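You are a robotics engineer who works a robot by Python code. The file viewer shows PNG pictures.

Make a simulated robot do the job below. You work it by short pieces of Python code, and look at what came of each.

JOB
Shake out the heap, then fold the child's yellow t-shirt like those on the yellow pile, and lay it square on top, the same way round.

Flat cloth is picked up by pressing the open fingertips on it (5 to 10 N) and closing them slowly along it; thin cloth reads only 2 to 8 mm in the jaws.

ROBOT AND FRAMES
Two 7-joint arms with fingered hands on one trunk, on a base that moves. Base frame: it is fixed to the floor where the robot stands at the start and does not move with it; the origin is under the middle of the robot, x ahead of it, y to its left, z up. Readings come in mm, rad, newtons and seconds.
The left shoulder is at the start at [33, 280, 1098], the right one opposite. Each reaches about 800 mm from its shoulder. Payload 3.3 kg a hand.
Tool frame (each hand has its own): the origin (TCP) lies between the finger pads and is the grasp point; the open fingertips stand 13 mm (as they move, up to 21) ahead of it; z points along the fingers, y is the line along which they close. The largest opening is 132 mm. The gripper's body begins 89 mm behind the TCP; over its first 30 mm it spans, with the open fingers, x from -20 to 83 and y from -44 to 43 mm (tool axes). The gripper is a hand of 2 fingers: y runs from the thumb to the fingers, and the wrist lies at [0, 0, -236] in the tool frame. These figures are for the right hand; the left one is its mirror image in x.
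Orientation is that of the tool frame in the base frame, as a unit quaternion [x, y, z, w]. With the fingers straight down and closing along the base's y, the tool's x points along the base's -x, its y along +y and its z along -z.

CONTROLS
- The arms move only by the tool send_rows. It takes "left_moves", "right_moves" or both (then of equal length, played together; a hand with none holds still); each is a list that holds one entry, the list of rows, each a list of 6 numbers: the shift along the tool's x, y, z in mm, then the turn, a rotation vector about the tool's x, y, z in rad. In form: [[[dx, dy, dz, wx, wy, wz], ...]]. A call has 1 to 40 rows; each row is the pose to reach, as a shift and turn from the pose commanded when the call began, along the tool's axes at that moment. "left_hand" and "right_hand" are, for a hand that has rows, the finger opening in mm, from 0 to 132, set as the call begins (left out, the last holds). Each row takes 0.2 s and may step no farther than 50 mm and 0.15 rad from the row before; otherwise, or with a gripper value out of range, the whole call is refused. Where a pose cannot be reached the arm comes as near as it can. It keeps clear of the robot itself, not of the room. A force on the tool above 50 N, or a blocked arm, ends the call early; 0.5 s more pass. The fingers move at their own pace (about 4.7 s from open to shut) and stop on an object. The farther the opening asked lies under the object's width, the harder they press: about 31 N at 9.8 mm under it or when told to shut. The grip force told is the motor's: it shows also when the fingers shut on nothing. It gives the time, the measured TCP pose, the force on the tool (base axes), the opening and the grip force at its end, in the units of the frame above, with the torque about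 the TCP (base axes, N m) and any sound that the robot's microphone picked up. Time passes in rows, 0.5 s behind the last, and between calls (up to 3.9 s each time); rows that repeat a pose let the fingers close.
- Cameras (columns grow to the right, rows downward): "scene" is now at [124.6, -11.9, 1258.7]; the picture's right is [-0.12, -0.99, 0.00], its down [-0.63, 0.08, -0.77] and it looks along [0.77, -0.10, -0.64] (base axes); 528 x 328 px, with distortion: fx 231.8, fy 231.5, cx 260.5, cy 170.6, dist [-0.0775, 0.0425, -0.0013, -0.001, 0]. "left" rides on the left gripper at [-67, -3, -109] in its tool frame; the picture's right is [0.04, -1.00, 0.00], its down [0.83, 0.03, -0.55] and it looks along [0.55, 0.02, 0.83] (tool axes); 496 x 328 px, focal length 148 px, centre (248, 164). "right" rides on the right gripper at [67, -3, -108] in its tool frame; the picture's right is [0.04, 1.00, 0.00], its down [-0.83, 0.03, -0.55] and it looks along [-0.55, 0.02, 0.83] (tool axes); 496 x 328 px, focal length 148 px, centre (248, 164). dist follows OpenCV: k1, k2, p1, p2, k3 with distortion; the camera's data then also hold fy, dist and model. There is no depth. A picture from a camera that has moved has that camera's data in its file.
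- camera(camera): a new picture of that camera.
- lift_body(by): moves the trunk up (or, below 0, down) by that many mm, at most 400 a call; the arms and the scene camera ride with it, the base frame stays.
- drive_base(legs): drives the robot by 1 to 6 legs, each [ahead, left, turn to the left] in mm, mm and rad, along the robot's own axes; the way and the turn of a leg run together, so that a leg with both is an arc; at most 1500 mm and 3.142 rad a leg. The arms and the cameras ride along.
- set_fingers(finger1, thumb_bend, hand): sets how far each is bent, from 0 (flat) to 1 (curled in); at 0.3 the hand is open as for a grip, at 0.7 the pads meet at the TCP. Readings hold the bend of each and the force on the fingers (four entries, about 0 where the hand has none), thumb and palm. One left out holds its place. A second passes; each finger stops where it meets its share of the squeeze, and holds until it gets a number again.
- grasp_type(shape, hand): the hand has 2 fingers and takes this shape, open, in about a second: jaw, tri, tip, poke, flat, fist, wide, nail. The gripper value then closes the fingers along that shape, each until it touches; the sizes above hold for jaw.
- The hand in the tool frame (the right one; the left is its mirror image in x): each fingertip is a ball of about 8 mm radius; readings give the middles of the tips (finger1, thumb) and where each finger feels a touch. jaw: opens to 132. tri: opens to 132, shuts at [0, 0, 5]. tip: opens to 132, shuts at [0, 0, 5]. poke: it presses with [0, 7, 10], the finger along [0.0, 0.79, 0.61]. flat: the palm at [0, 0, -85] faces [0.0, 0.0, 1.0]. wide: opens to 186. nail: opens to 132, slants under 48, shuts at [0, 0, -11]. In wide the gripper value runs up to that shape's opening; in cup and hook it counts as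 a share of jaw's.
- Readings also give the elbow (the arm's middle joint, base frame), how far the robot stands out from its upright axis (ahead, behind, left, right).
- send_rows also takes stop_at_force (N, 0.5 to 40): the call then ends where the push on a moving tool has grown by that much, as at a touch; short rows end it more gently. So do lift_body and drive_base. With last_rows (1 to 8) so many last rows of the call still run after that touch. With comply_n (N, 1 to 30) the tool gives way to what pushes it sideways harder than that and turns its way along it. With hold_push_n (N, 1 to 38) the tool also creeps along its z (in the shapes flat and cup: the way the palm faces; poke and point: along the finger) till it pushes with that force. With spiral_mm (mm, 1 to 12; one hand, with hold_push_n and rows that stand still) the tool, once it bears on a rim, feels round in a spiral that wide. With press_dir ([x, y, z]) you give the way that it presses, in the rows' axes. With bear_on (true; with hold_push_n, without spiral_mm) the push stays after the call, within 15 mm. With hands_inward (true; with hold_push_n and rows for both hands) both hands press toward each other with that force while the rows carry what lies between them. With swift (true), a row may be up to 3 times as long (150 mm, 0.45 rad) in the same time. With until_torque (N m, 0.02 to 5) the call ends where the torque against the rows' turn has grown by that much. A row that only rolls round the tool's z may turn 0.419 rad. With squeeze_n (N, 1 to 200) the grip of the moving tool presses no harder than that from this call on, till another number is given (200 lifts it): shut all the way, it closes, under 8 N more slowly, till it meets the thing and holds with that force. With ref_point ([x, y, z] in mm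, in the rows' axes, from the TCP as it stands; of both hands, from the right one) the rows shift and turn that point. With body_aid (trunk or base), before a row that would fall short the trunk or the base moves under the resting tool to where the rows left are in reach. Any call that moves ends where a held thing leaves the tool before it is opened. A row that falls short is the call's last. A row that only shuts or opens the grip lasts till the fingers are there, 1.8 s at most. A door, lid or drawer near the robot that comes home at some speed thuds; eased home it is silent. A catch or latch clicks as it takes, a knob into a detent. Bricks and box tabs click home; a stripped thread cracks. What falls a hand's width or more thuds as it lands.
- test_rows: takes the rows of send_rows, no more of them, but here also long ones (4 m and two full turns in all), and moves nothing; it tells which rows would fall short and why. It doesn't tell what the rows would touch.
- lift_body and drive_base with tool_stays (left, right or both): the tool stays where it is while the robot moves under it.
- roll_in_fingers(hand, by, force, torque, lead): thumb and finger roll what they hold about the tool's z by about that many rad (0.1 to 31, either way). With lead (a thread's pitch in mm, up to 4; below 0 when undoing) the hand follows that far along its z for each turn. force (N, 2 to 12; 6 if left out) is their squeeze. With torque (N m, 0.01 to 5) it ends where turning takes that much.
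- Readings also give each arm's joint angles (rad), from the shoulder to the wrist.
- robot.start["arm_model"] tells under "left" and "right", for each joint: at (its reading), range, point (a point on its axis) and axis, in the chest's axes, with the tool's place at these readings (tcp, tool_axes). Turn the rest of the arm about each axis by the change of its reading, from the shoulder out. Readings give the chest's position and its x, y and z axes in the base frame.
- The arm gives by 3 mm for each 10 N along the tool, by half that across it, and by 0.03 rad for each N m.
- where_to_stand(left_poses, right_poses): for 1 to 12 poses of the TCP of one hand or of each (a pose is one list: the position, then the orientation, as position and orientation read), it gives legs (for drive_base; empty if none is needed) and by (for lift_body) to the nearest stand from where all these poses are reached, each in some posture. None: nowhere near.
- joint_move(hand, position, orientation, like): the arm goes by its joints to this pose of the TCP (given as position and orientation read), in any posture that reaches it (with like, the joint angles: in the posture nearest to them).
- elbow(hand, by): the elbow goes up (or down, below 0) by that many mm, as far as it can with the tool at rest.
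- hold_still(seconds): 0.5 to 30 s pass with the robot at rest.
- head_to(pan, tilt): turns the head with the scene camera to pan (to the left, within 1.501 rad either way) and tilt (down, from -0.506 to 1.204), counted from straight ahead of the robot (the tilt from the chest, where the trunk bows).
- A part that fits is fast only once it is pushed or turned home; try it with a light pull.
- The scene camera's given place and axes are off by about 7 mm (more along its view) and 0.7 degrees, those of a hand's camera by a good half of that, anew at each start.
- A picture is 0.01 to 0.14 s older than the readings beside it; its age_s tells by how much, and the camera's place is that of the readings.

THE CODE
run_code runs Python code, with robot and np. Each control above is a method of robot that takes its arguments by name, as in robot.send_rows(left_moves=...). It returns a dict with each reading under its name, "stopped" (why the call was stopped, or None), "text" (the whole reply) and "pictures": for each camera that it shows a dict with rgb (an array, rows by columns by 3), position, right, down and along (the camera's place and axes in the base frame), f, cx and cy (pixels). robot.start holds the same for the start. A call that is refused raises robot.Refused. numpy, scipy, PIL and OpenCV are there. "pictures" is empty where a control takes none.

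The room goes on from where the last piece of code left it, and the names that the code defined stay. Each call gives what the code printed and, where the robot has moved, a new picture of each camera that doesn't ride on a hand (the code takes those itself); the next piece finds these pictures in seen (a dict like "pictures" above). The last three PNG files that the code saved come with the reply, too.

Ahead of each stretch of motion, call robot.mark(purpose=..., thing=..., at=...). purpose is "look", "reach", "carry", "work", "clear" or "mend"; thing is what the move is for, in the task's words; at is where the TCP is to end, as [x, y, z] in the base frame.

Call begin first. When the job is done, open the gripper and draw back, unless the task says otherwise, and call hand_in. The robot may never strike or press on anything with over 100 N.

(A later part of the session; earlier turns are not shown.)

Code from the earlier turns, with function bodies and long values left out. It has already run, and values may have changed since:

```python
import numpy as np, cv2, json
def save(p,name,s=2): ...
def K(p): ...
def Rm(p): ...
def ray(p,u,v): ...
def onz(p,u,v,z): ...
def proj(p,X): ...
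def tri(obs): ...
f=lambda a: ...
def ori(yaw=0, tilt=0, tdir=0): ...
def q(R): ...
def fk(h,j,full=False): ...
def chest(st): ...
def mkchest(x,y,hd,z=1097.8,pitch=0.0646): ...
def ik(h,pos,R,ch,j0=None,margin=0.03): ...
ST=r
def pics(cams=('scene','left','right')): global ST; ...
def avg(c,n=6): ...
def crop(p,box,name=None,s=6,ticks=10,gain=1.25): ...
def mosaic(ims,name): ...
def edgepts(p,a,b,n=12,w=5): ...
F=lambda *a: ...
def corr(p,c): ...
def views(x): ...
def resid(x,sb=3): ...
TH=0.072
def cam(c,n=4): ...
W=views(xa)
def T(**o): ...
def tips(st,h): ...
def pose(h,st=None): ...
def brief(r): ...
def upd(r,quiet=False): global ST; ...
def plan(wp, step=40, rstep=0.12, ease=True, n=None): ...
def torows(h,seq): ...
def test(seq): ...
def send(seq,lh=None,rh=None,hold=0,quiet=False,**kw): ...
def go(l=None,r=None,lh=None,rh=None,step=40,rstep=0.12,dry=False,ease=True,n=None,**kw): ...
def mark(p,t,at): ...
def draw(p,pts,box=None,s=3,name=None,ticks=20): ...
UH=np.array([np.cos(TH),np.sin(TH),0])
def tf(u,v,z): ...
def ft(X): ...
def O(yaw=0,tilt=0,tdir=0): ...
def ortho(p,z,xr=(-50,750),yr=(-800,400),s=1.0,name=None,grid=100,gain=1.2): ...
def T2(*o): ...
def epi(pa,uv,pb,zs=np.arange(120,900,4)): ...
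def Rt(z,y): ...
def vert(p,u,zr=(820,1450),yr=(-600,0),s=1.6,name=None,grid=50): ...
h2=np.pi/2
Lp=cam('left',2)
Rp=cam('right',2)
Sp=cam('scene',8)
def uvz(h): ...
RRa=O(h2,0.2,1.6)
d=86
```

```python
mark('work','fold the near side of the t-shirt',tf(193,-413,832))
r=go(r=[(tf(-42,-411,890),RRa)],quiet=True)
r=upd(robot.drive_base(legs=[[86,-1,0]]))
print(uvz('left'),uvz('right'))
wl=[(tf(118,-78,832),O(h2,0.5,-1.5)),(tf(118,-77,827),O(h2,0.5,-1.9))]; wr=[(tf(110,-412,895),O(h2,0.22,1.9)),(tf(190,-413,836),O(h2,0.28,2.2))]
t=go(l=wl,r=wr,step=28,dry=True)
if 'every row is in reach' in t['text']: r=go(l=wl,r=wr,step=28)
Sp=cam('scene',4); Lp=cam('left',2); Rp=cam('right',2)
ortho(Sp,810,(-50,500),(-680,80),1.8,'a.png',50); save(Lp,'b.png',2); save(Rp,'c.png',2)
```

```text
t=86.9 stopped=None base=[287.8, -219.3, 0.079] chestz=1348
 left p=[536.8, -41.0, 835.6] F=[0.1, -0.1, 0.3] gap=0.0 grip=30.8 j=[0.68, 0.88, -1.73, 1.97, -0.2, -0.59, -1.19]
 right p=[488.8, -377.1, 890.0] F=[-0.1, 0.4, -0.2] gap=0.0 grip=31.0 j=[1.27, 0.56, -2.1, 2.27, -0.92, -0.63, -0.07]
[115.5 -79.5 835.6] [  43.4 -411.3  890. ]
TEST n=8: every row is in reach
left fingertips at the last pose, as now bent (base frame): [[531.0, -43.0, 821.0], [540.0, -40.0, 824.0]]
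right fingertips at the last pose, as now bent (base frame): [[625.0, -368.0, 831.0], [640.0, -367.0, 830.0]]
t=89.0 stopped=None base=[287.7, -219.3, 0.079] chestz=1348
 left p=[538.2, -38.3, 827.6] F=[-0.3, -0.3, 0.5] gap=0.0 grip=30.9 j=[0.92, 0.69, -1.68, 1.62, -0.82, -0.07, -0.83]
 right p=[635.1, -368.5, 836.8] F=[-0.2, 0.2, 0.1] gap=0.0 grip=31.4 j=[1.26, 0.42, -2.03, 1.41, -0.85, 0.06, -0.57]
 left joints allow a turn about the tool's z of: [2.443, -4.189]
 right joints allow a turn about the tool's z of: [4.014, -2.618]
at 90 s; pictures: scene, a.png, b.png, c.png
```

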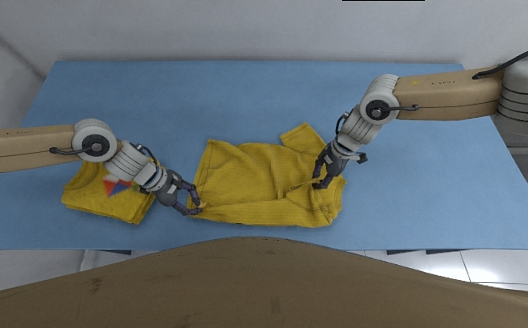

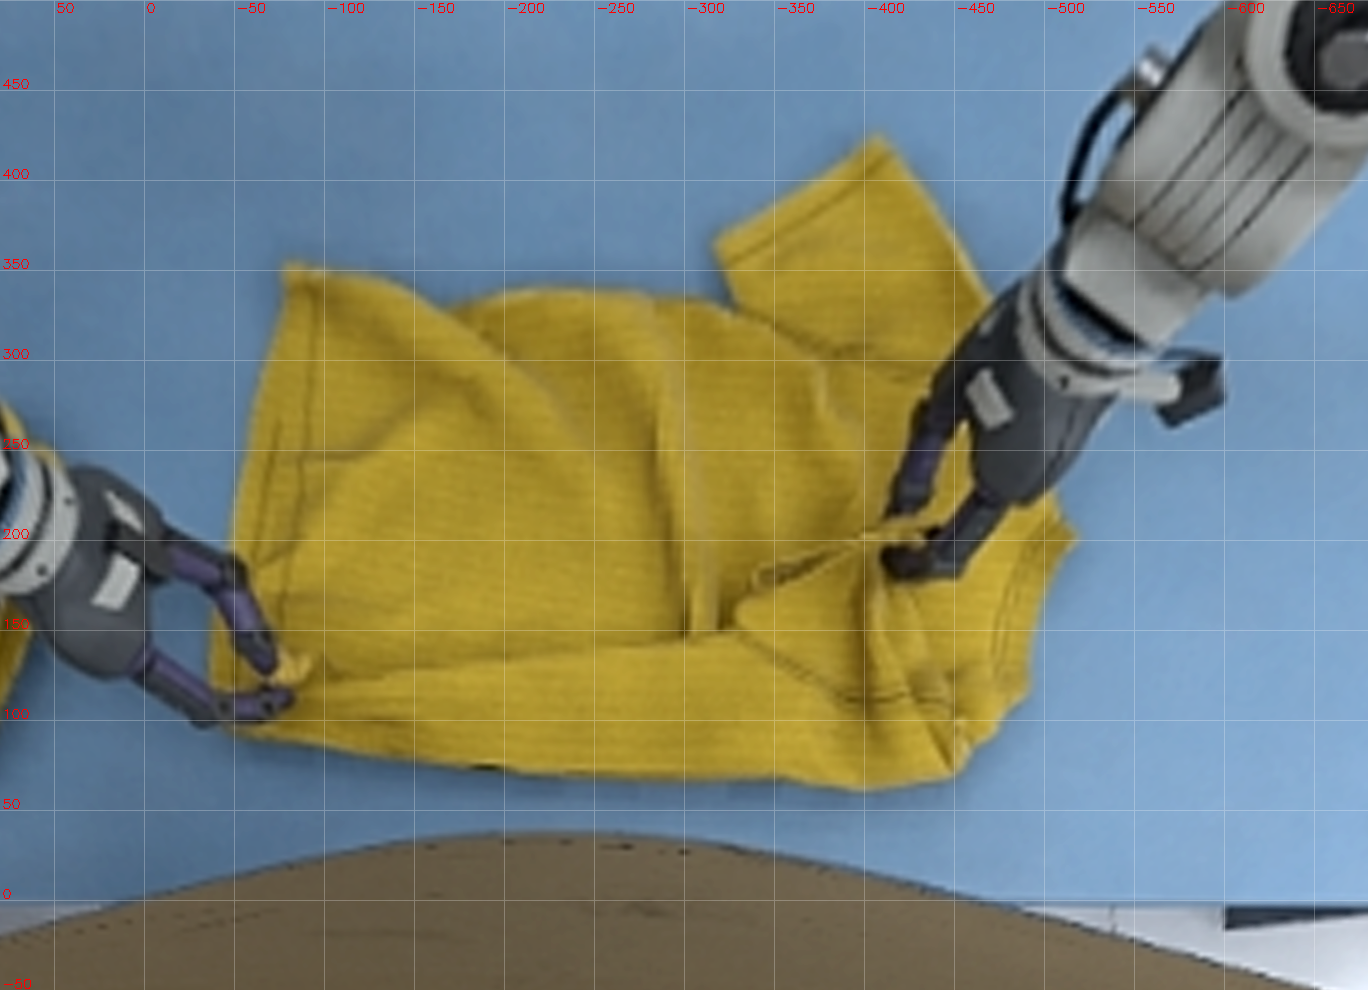

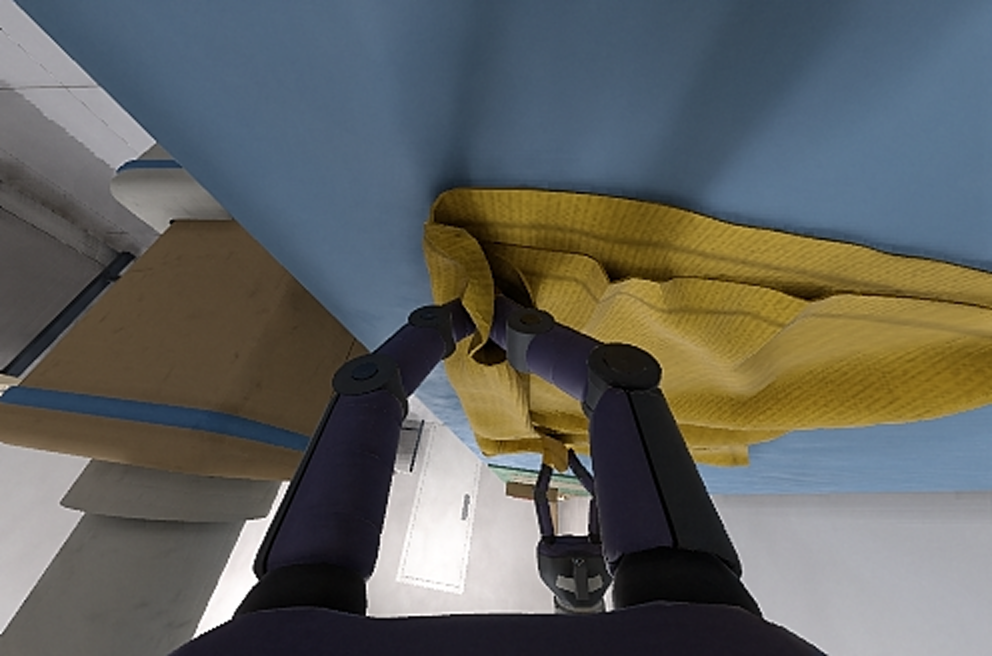

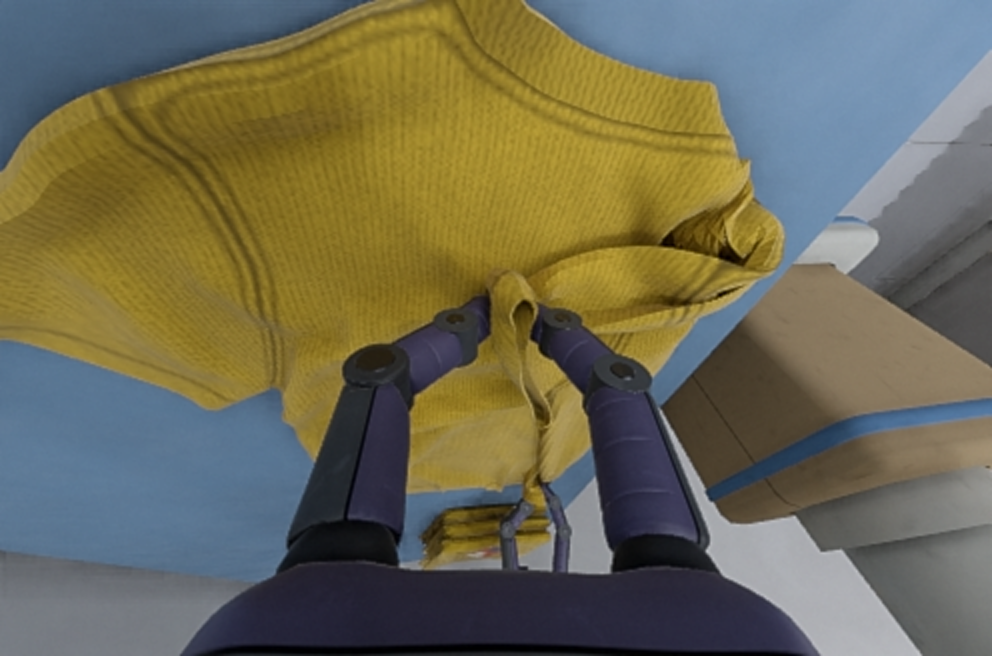

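```python
def cat(*ss):
    out={}
    for s in ss:
        for h,v in s.items(): out[h]=out.get(h,[])+list(v)
    return out
pL,RL=pose('left'); pR,RR=pose('right')
pR1=tf(192,-413,830); pL1=tf(111,-67,825)
seq={'left':[(pL,RL)]*4+[(pL+(pL1-pL)*a,RL) for a in(.3,.7,1,1)],
     'right':[(pR1,RR)]*5+[(pR1+tf(d*0.3,0,d)-tf(0,0,0),RR) for d in(15,40,70)]}
mark('clear','near sleeve of the t-shirt',seq['right'][-1][0])
r=send(seq,rh=36)
pL,RL=pose('left'); pR,RR=pose('right')
seq={'left':[(pL,RL)]*4+[(pL+tf(0,a*0.55,a)-tf(0,0,0),RL) for a in(12,35,65,85)],'right':[(pR,RR)]*8}
mark('clear','hem corner of the t-shirt',seq['left'][-1][0])
r=send({'left':seq['left']},lh=26)
Sp=cam('scene',4); Lp=cam('left',2); Rp=cam('right',2)
ortho(Sp,810,(-50,500),(-680,80),1.8,'a.png',50); save(Lp,'b.png',2); save(Rp,'c.png',2)
```

```text
t=92.1 stopped=None base=[287.7, -219.3, 0.079] chestz=1348
 left p=[531.5, -28.8, 824.2] F=[0.1, -0.8, 0.6] gap=0.0 grip=30.9 j=[0.91, 0.71, -1.68, 1.63, -0.8, -0.06, -0.85]
 right p=[657.9, -366.1, 899.8] F=[-0.1, -0.3, -0.3] gap=37.2 grip=0.1 j=[1.42, 0.44, -2.0, 1.5, -0.95, 0.14, -0.5]
 left joints allow a turn about the tool's z of: [2.443, -4.189]
 right joints allow a turn about the tool's z of: [3.665, -2.793]
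t=95.0 stopped=None base=[287.7, -219.3, 0.079] chestz=1348
 left p=[528.2, 18.3, 908.9] F=[0.0, -0.3, 0.3] gap=25.0 grip=0.1 j=[1.06, 0.96, -1.61, 1.92, -0.97, 0.0, -0.74]
 right p=[657.7, -365.8, 899.0] F=[-0.4, -0.2, -0.2] gap=37.2 grip=0.0 j=[1.42, 0.44, -2.0, 1.5, -0.95, 0.14, -0.5]
 left joints allow a turn about the tool's z of: [2.269, -3.84]
at 95 s; pictures: scene, a.png, b.png, c.png
```

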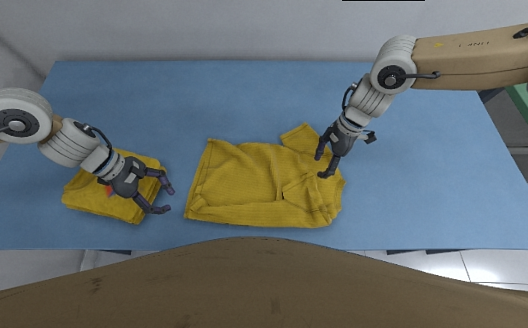

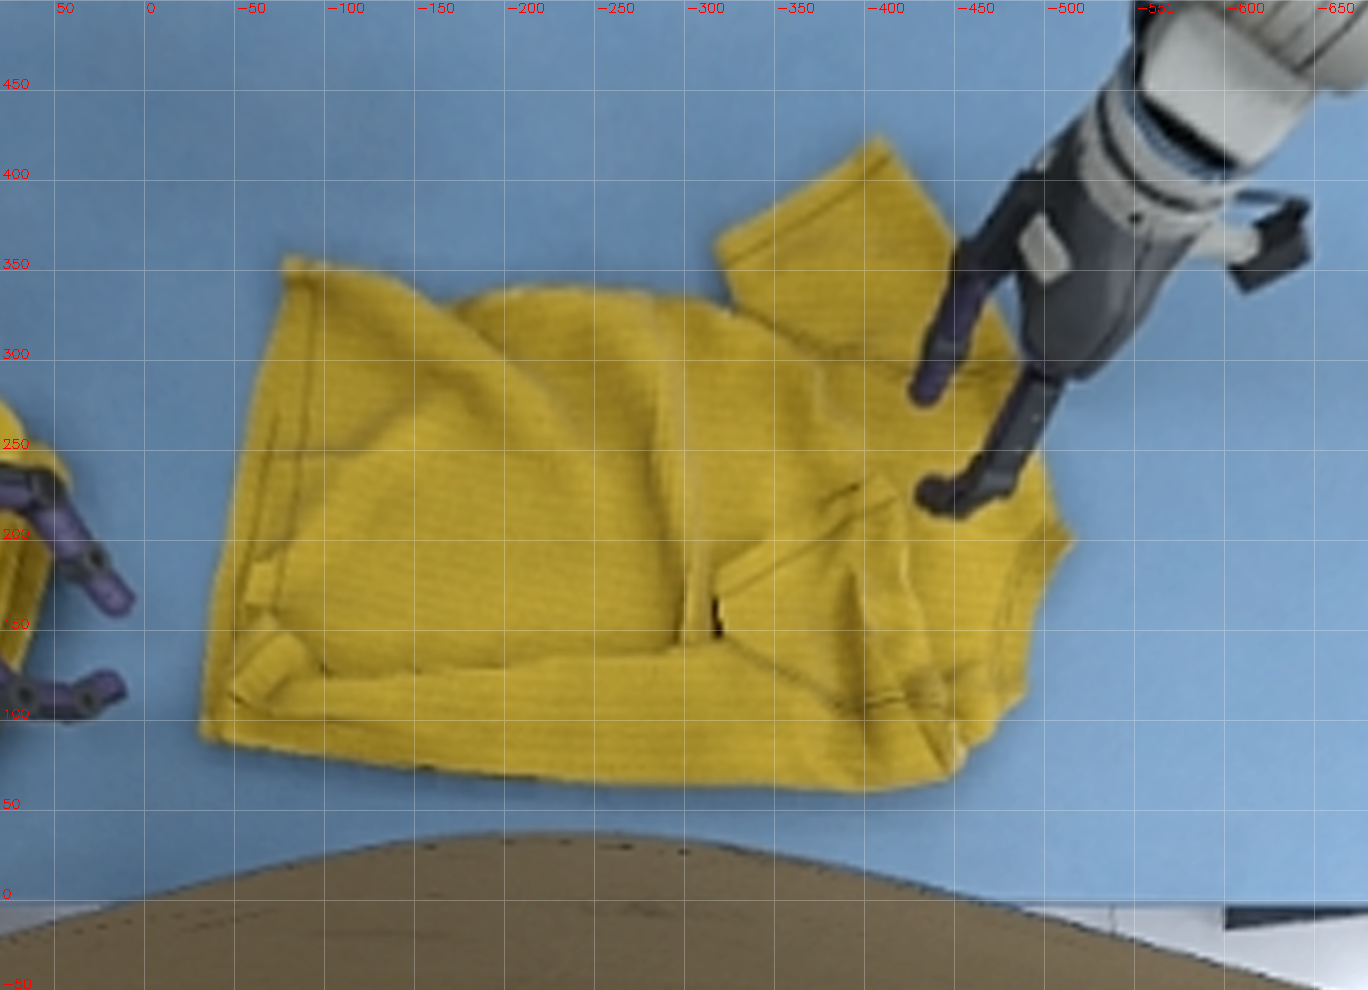

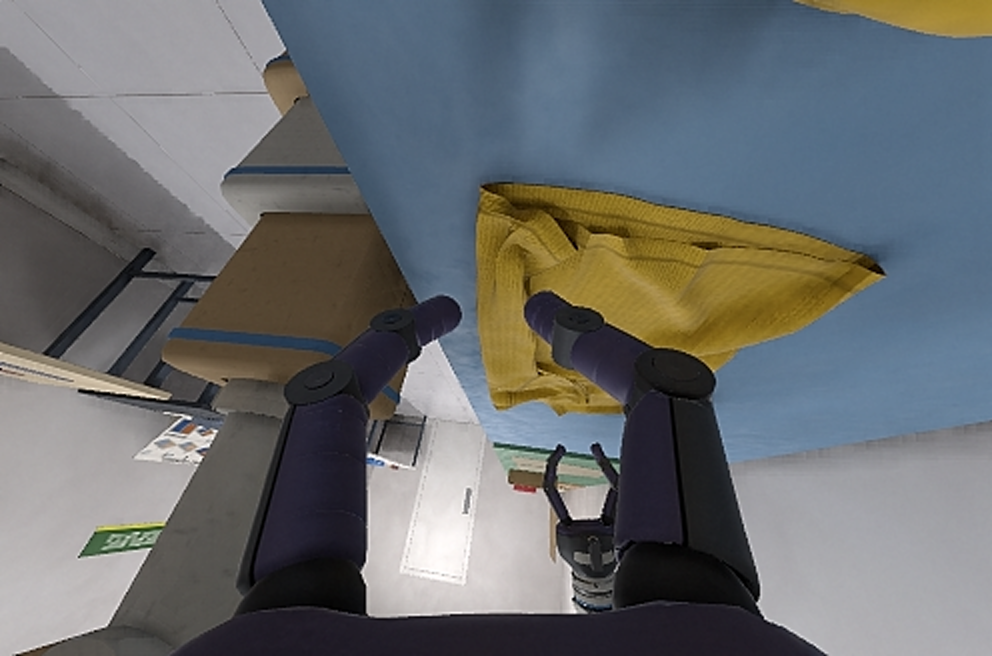

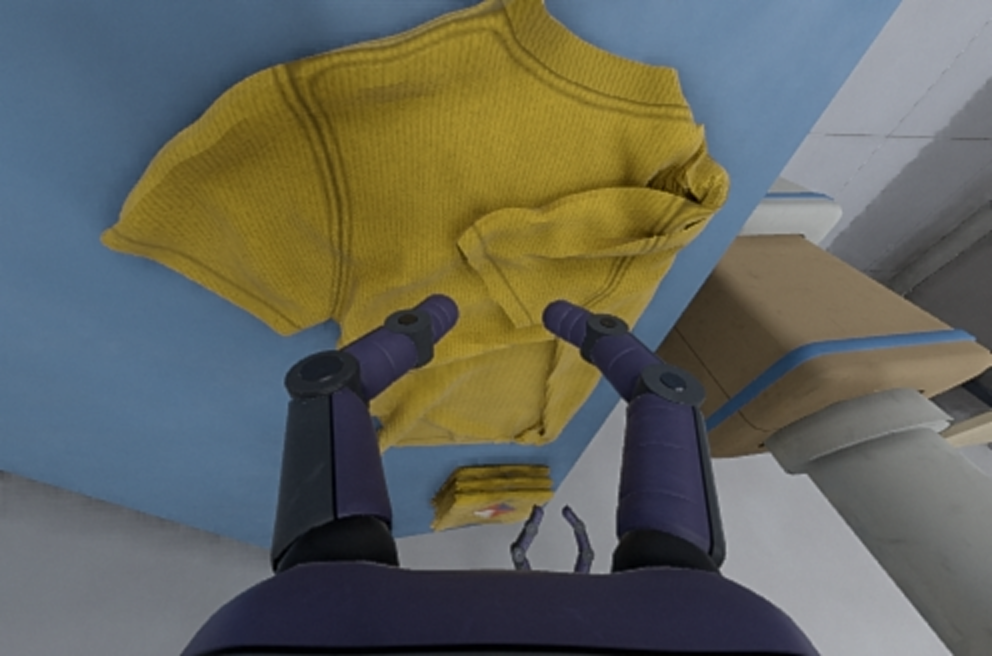

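```python
Sp=cam('scene',8); Rp=cam('right',4); Lp=cam('left',4)
crop(Rp,(215,0,380,190),'a.png',6); crop(Sp,(265,115,355,235),'b.png',9)
print('near neck',T2((Rp,339,33),(Sp,341.5,210)),'far neck',T2((Rp,270,0),(Sp,345,182)),'lump',T2((Rp,364,88),(Sp,332,221)))
print('far sleeve tip',T2((Rp,50,120),(Sp,305.5,122)),'low corner',T2((Rp,141,167),(Sp,279,136)))
print('far hem corner',T2((Lp,443,137),(Sp,208.5,139),(Rp,190,226)),'near hem',T2((Lp,240,92),(Sp,184,217)))
```

```text
near neck (array([ 110.1, -491.4,  810.4]), [1.3, 1.3]) far neck (array([ 190.4, -507.7,  829.7]), [1.9, 1.9]) lump (array([  72.2, -449.6,  838. ]), [0.7, 0.7])
far sleeve tip (array([ 417.2, -408. ,  817.1]), [0.6, 0.6]) low corner (array([ 367.7, -316. ,  806.6]), [0.4, 0.4])
far hem corner (array([345.8, -80.3, 816.9]), [3.3, 3.2, 4.9]) near hem (array([ 88.8, -31. , 806.1]), [2.8, 2.8])
at 95 s; pictures: a.png, b.png
```

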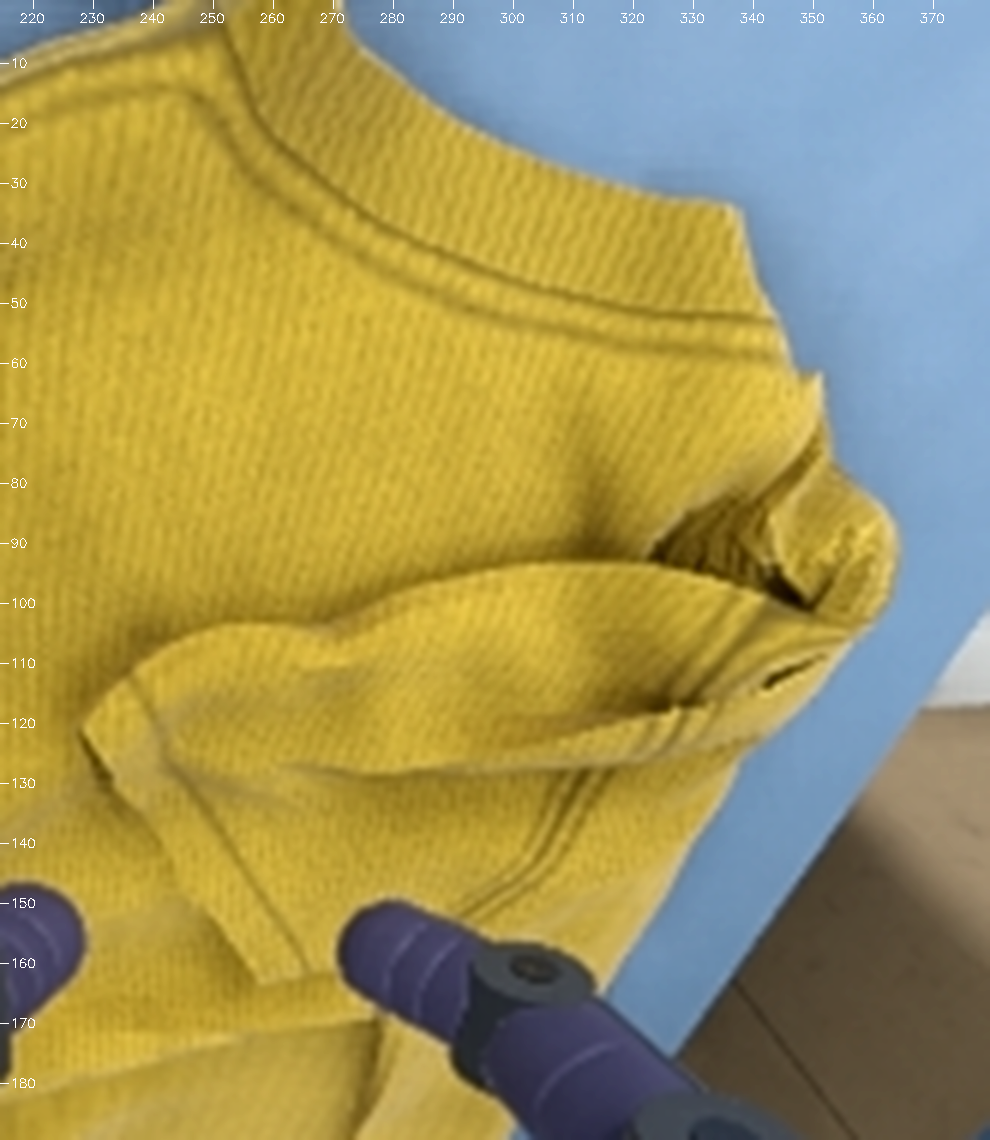

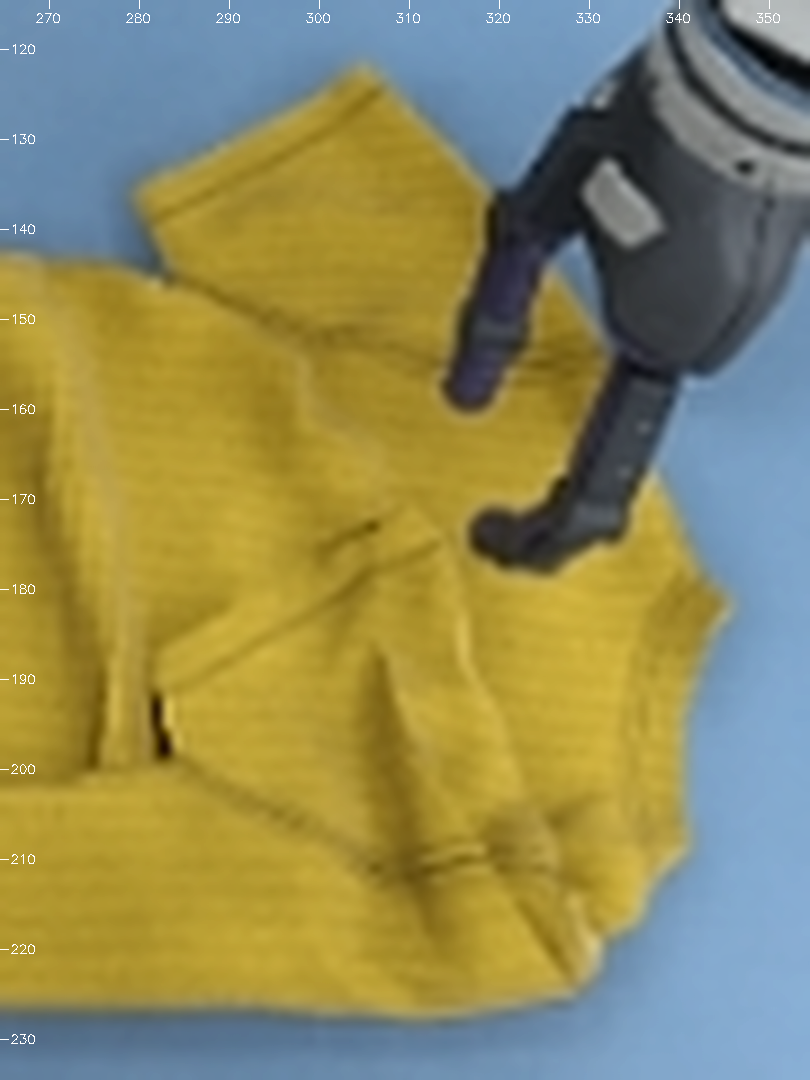

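```python
RV=O(h2,0.12,h2)
mark('reach','bunched shoulder of the t-shirt',tf(112,-430,825))
r=go(r=[(tf(150,-424,880),None),(tf(112,-430,845),RV)],rh=30,step=30,quiet=True)
r=go(r=[(tf(112,-430,812),RV)],n=8,ease=False,stop_at_force=3.5); print(uvz('right'),r['right_finger forces'])
Rp=cam('right',2); Sp=cam('scene',2); crop(Rp,(120,40,380,220),'a.png',4); ortho(Sp,810,(0,450),(-600,-200),2,'b.png',50)
```

```text
t=98.7 stopped=stopped in row 8 (right hand): the force on the tool changed by as much as was asked; the commanded pose now lies on the row's line, as far along as the tool got base=[287.7, -219.3, 0.079] chestz=1348
 left p=[528.7, 18.0, 909.2] F=[0.0, -0.2, 0.5] gap=25.0 grip=0.1 j=[1.06, 0.95, -1.6, 1.92, -0.97, 0.0, -0.74]
 right p=[558.8, -391.3, 819.5] F=[0.2, 0.2, 1.4] gap=30.7 grip=0.0 j=[1.19, 0.51, -2.11, 1.83, -0.8, -0.46, -0.38]
 right joints allow a turn about the tool's z of: [3.665, -2.793]
 stopped in row 8 (right hand): the force on the tool changed by as much as was asked; the commanded pose now lies on the row's line, as far along as the tool got
[ 112.2 -430.5  819.5] [0.0, 0.1, 0.0, 0.0, 0.0, 0.0]
at 99 s; pictures: scene, a.png, b.png
```

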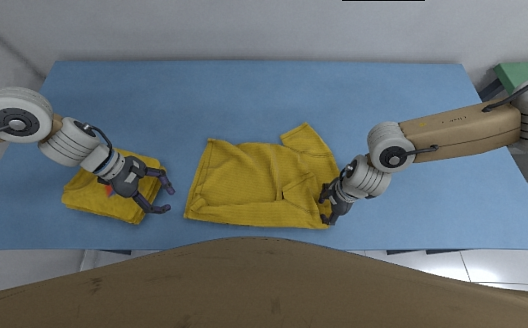

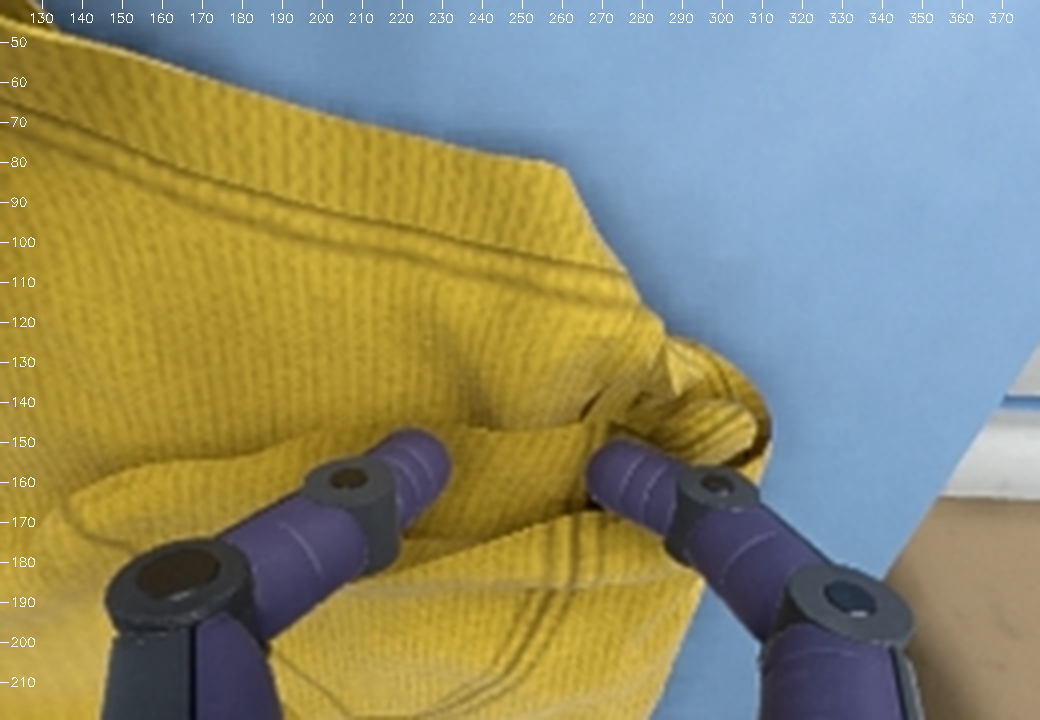

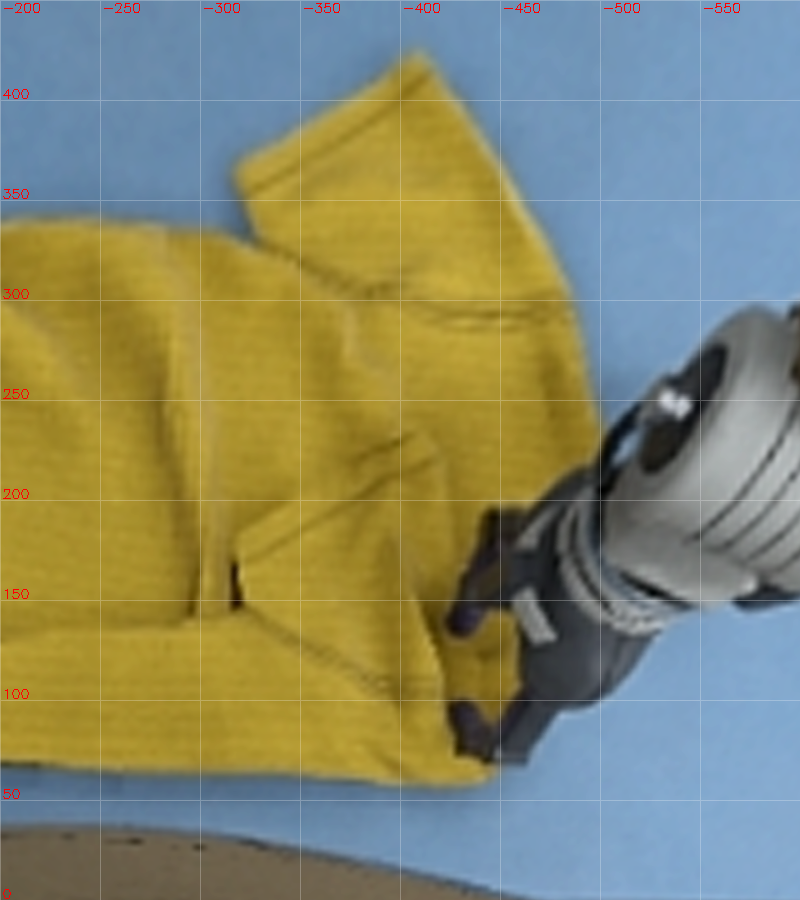

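```python
p0,R0=pose('right'); p1=p0+tf(-3,-35,0)-tf(0,0,0)
mark('work','smooth the shoulder of the t-shirt',p1)
r=go(r=[(p1,RV)],n=7,hold_push_n=3); print(uvz('right'))
Rp=cam('right',2); Sp=cam('scene',2); Lp=cam('left',2); crop(Rp,(100,20,400,260),'a.png',4); ortho(Sp,810,(0,450),(-600,0),2,'b.png',50)
```

```text
t=100.5 stopped=None base=[287.7, -219.3, 0.079] chestz=1348
 left p=[528.3, 18.3, 909.3] F=[0.0, -0.2, 0.5] gap=25.0 grip=0.1 j=[1.06, 0.95, -1.6, 1.91, -0.97, 0.0, -0.74]
 right p=[558.0, -425.4, 818.8] F=[-0.2, 1.8, 5.7] gap=30.1 grip=0.0 j=[1.19, 0.63, -2.13, 1.86, -0.74, -0.45, -0.48]
 right joints allow a turn about the tool's z of: [3.665, -2.618]
[ 109.  -464.4  818.8]
at 101 s; pictures: scene, a.png, b.png
```

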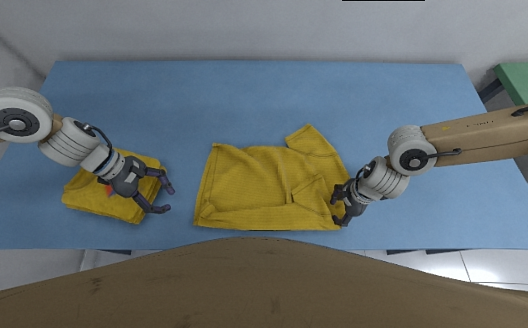

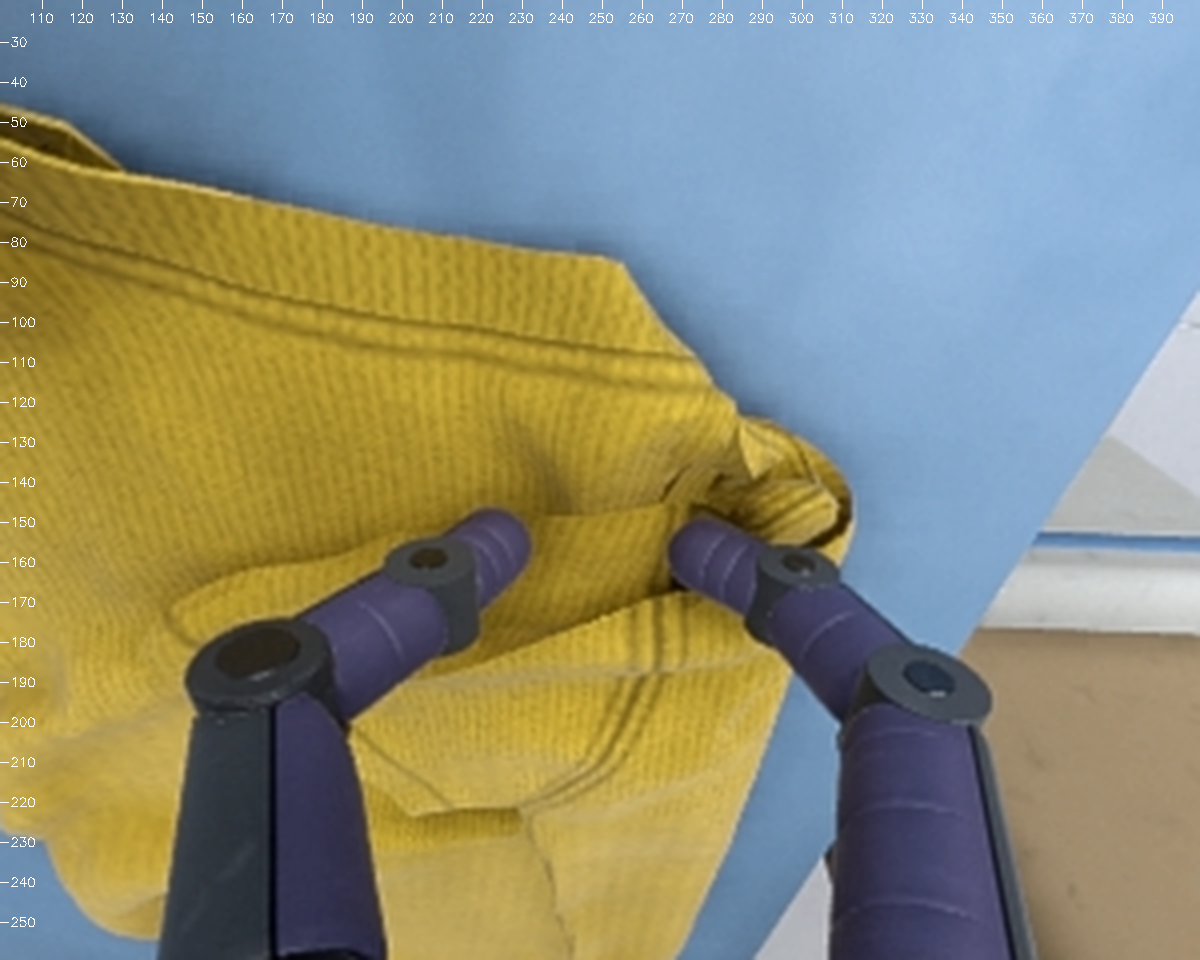

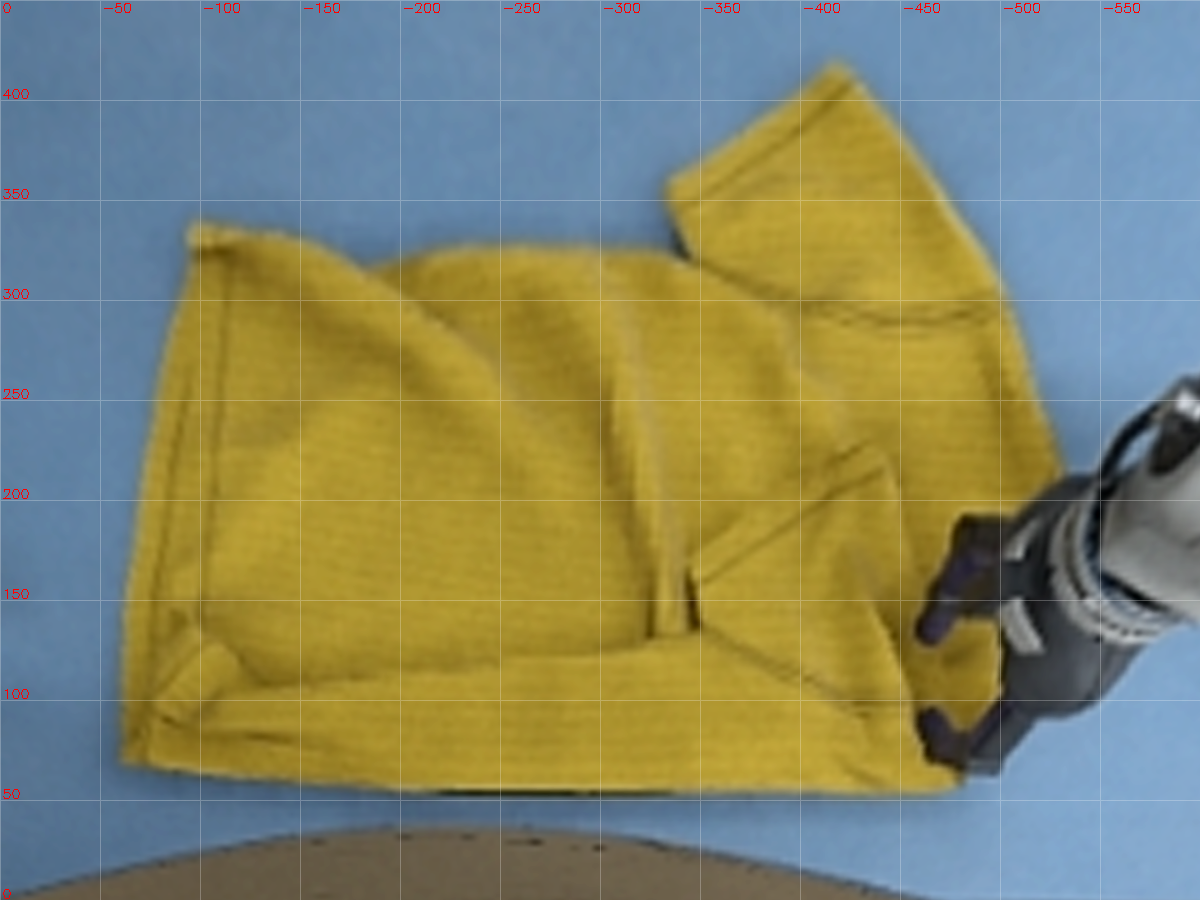

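```python
bx,by,bh=ST['robot x, y, heading']; print(ft([bx,by,0]),bh-TH,ST['chest position'],ST['chest axes'])
GR=tf(396,-414,817); GL=tf(324,-113,817)
for zc,pit in((1120,0.06),):
  for fw,tn in((0,0),(20,0),(20,0.08),(10,0.12),(20,0.12)):
    b=np.array([bx,by,0])+UH*fw; ch=mkchest(b[0],b[1],bh+tn,zc,pit); o=[]
    for h,Gp,Rr in(('right',GR,O(h2,0.35,h2)),('left',GL,O(h2,0.3,-h2))):
        j,e,er=ik(h,Gp,Rr,ch,[1.8,0.3,-2.1,1.2,-0.8,0.5,-0.5],margin=0.08); o.append((h,j.round(2).tolist(),round(e,1)))
    print(fw,tn,o)
print(robot.where_to_stand(left_poses=[GL.tolist()+q(O(h2,0.3,-h2))],right_poses=[GR.tolist()+q(O(h2,0.35,h2))])['text'])
```

```text
[-145.8 -239.4    0. ] 0.007000000000000006 [292.8, -219.4, 1347.9] [[0.9966, 0.0822, -0.0058], [-0.0823, 0.9966, -0.0008], [0.0057, 0.0013, 1.0]]
0 0 [('right', [1.81, 0.21, -2.29, 0.9, -0.78, 0.78, -0.6], np.float64(0.0)), ('left', [1.86, 0.29, -2.08, 1.38, -0.89, 0.43, -0.39], np.float64(0.0))]
20 0 [('right', [1.83, 0.3, -2.2, 1.07, -0.83, 0.65, -0.59], np.float64(0.0)), ('left', [1.87, 0.34, -2.06, 1.5, -0.89, 0.36, -0.33], np.float64(0.0))]
20 0.08 [('right', [1.86, 0.47, -2.16, 1.25, -0.85, 0.55, -0.56], np.float64(0.0)), ('left', [1.85, 0.2, -2.06, 1.36, -0.89, 0.44, -0.39], np.float64(0.0))]
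10 0.12 [('right', [1.86, 0.52, -2.17, 1.26, -0.86, 0.55, -0.56], np.float64(0.0)), ('left', [1.84, 0.1, -2.09, 1.21, -0.88, 0.52, -0.45], np.float64(0.0))]
20 0.12 [('right', [1.87, 0.55, -2.16, 1.33, -0.86, 0.51, -0.54], np.float64(0.0)), ('left', [1.85, 0.13, -2.07, 1.28, -0.88, 0.48, -0.42], np.float64(0.0))]
legs: [[75.0, 0.0, 0.0]]
by: -300.0
at 101 s; pictures: scene
```

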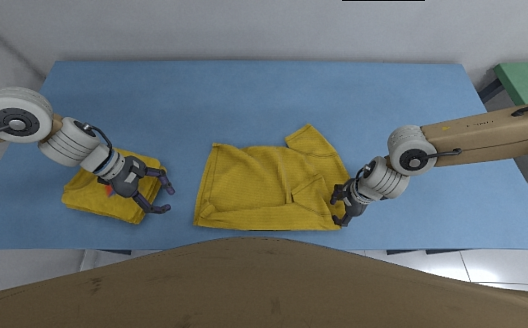

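```python
RGR=O(h2,0.3,h2); RGL=O(h2,0.25,-h2)
wl=[(tf(135,-45,912),O(h2,0.42,-1.8)),(tf(230,-100,900),RGL)]; wr=[(tf(118,-463,865),O(h2,0.18,h2)),(tf(240,-425,900),RGR)]
t=go(l=wl,r=wr,dry=True)
if 'every row is in reach' in t['text']:
    mark('reach','far sleeve and far hem corner of the t-shirt',GR)
    r=go(l=wl,r=wr,lh=40,rh=40,quiet=True)
    Sp=cam('scene',6); ortho(Sp,810,(0,450),(-600,0),2,'b.png',50); SpH=Sp
    r=upd(robot.lift_body(by=-230,tool_stays='both'))
    go(l=[(GL+[0,0,45],RGL),(GL,RGL)],r=[(GR+[0,0,45],RGR),(GR,RGR)],dry=True)
    Rp=cam('right',2); Lp=cam('left',2); save(Rp,'a.png',2); save(Lp,'c.png',2)
```

```text
TEST n=6: every row is in reach
left fingertips at the last pose, as now bent (base frame): [[631.0, -57.0, 894.0], [673.0, -54.0, 895.0]]
right fingertips at the last pose, as now bent (base frame): [[662.0, -378.0, 895.0], [709.0, -375.0, 895.0]]
t=106.3 stopped=None base=[287.7, -219.3, 0.079] chestz=1118
 left p=[652.4, -54.2, 901.0] F=[0.1, -0.3, 0.4] gap=38.8 grip=0.1 j=[1.79, 0.51, -1.45, 1.88, -1.46, 0.24, -0.16]
 right p=[686.4, -378.9, 899.9] F=[-0.2, 0.1, 0.0] gap=40.3 grip=0.1 j=[1.98, 0.7, -1.76, 1.96, -1.22, 0.34, -0.23]
TEST n=7: every row is in reach
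left fingertips at the last pose, as now bent (base frame): [[719.0, -62.0, 811.0], [775.0, -58.0, 812.0]]
right fingertips at the last pose, as now bent (base frame): [[811.0, -354.0, 812.0], [868.0, -350.0, 812.0]]
at 106 s; pictures: scene, b.png, a.png, c.png
```

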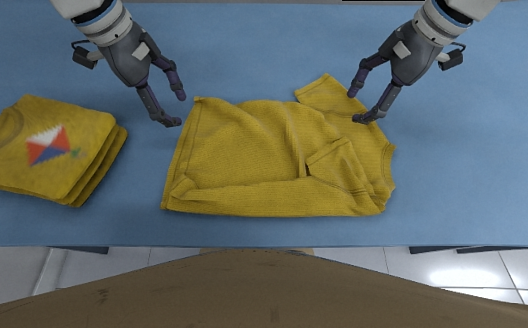

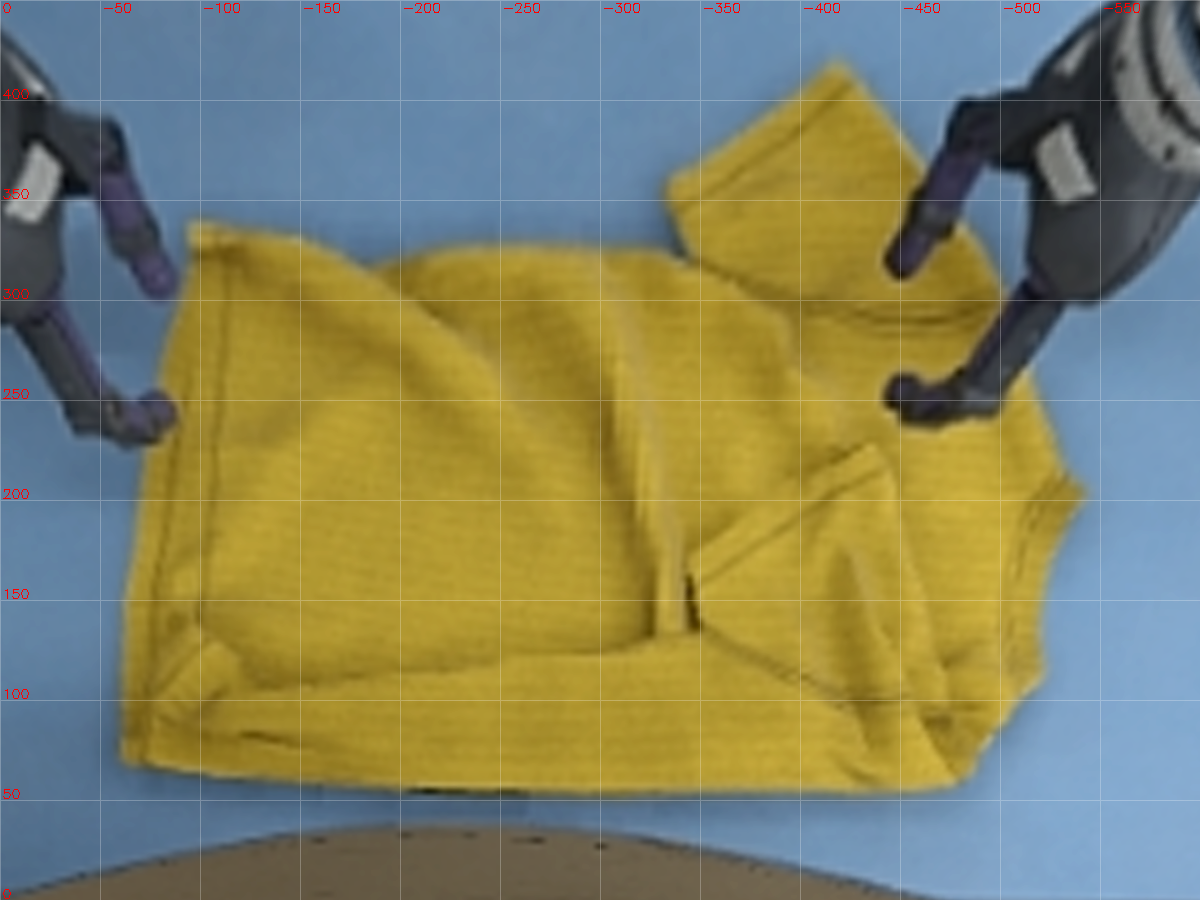

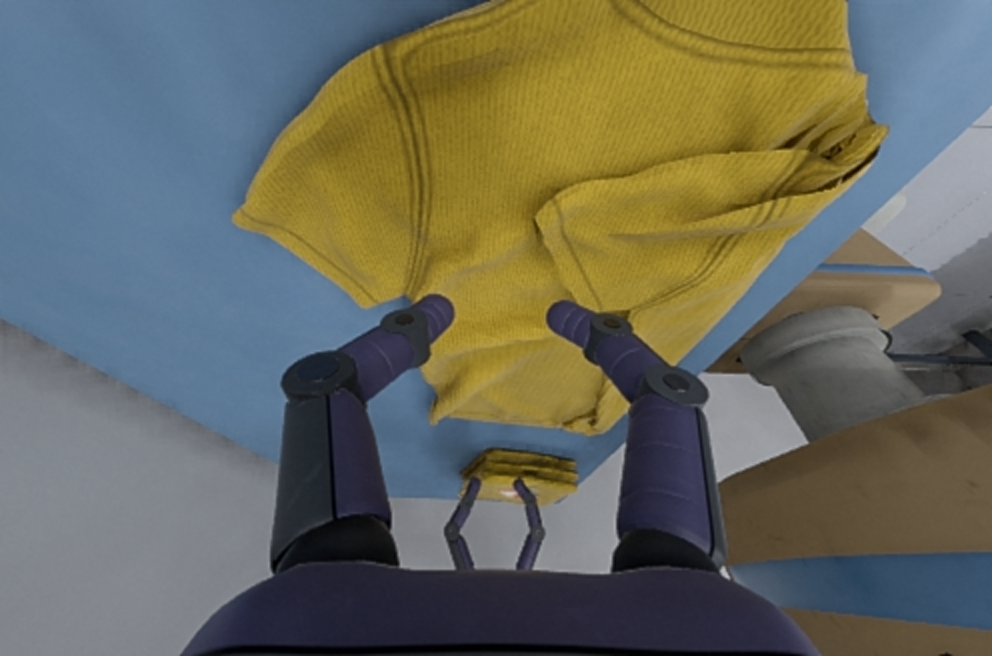

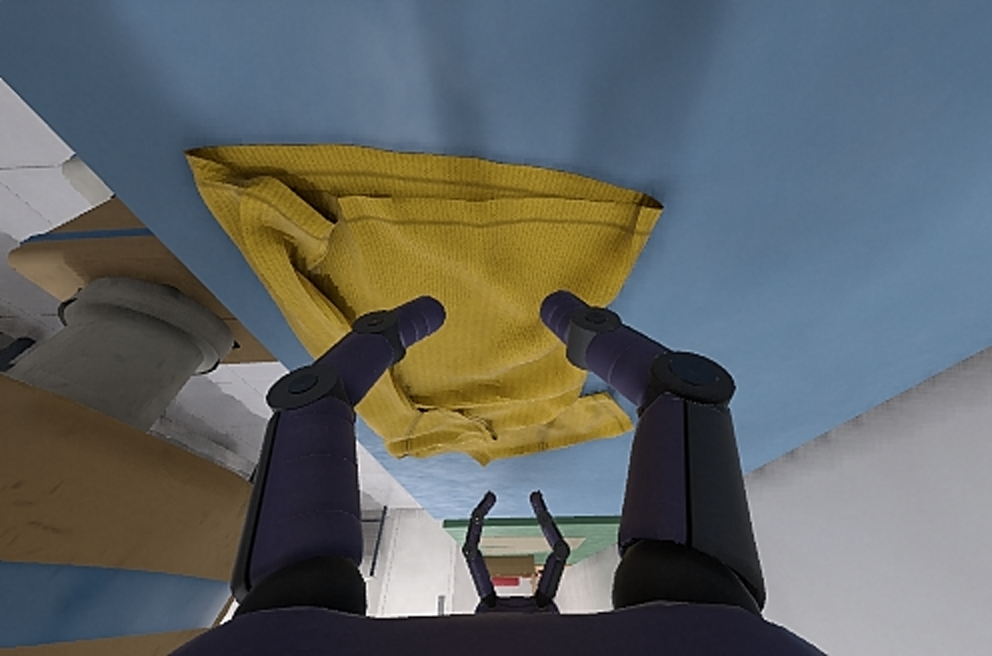

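```python
Sp=cam('scene',6)
ortho(Sp,810,(0,450),(-600,0),2.4,'a.png',50)
print('sleeve tip',T2((Rp,116,109),(Sp,327,72.5),(Lp,316.5,215)))
print('hem corner',T2((Lp,331.5,104),(Sp,194.5,96.5),(Rp,216,211.5)))
print(ft(onz(Lp,331.5,104,815)),ft(onz(Rp,116,109,812)))
```

```text
sleeve tip (array([ 409.8, -418.8,  819.8]), [2.5, 2.2, 0.6])
hem corner (array([327.3, -97.6, 821.1]), [2.1, 3.3, 4.3])
[332.3 -99.3 815. ] [ 414.2 -415.7  812. ]
at 106 s; pictures: a.png
```

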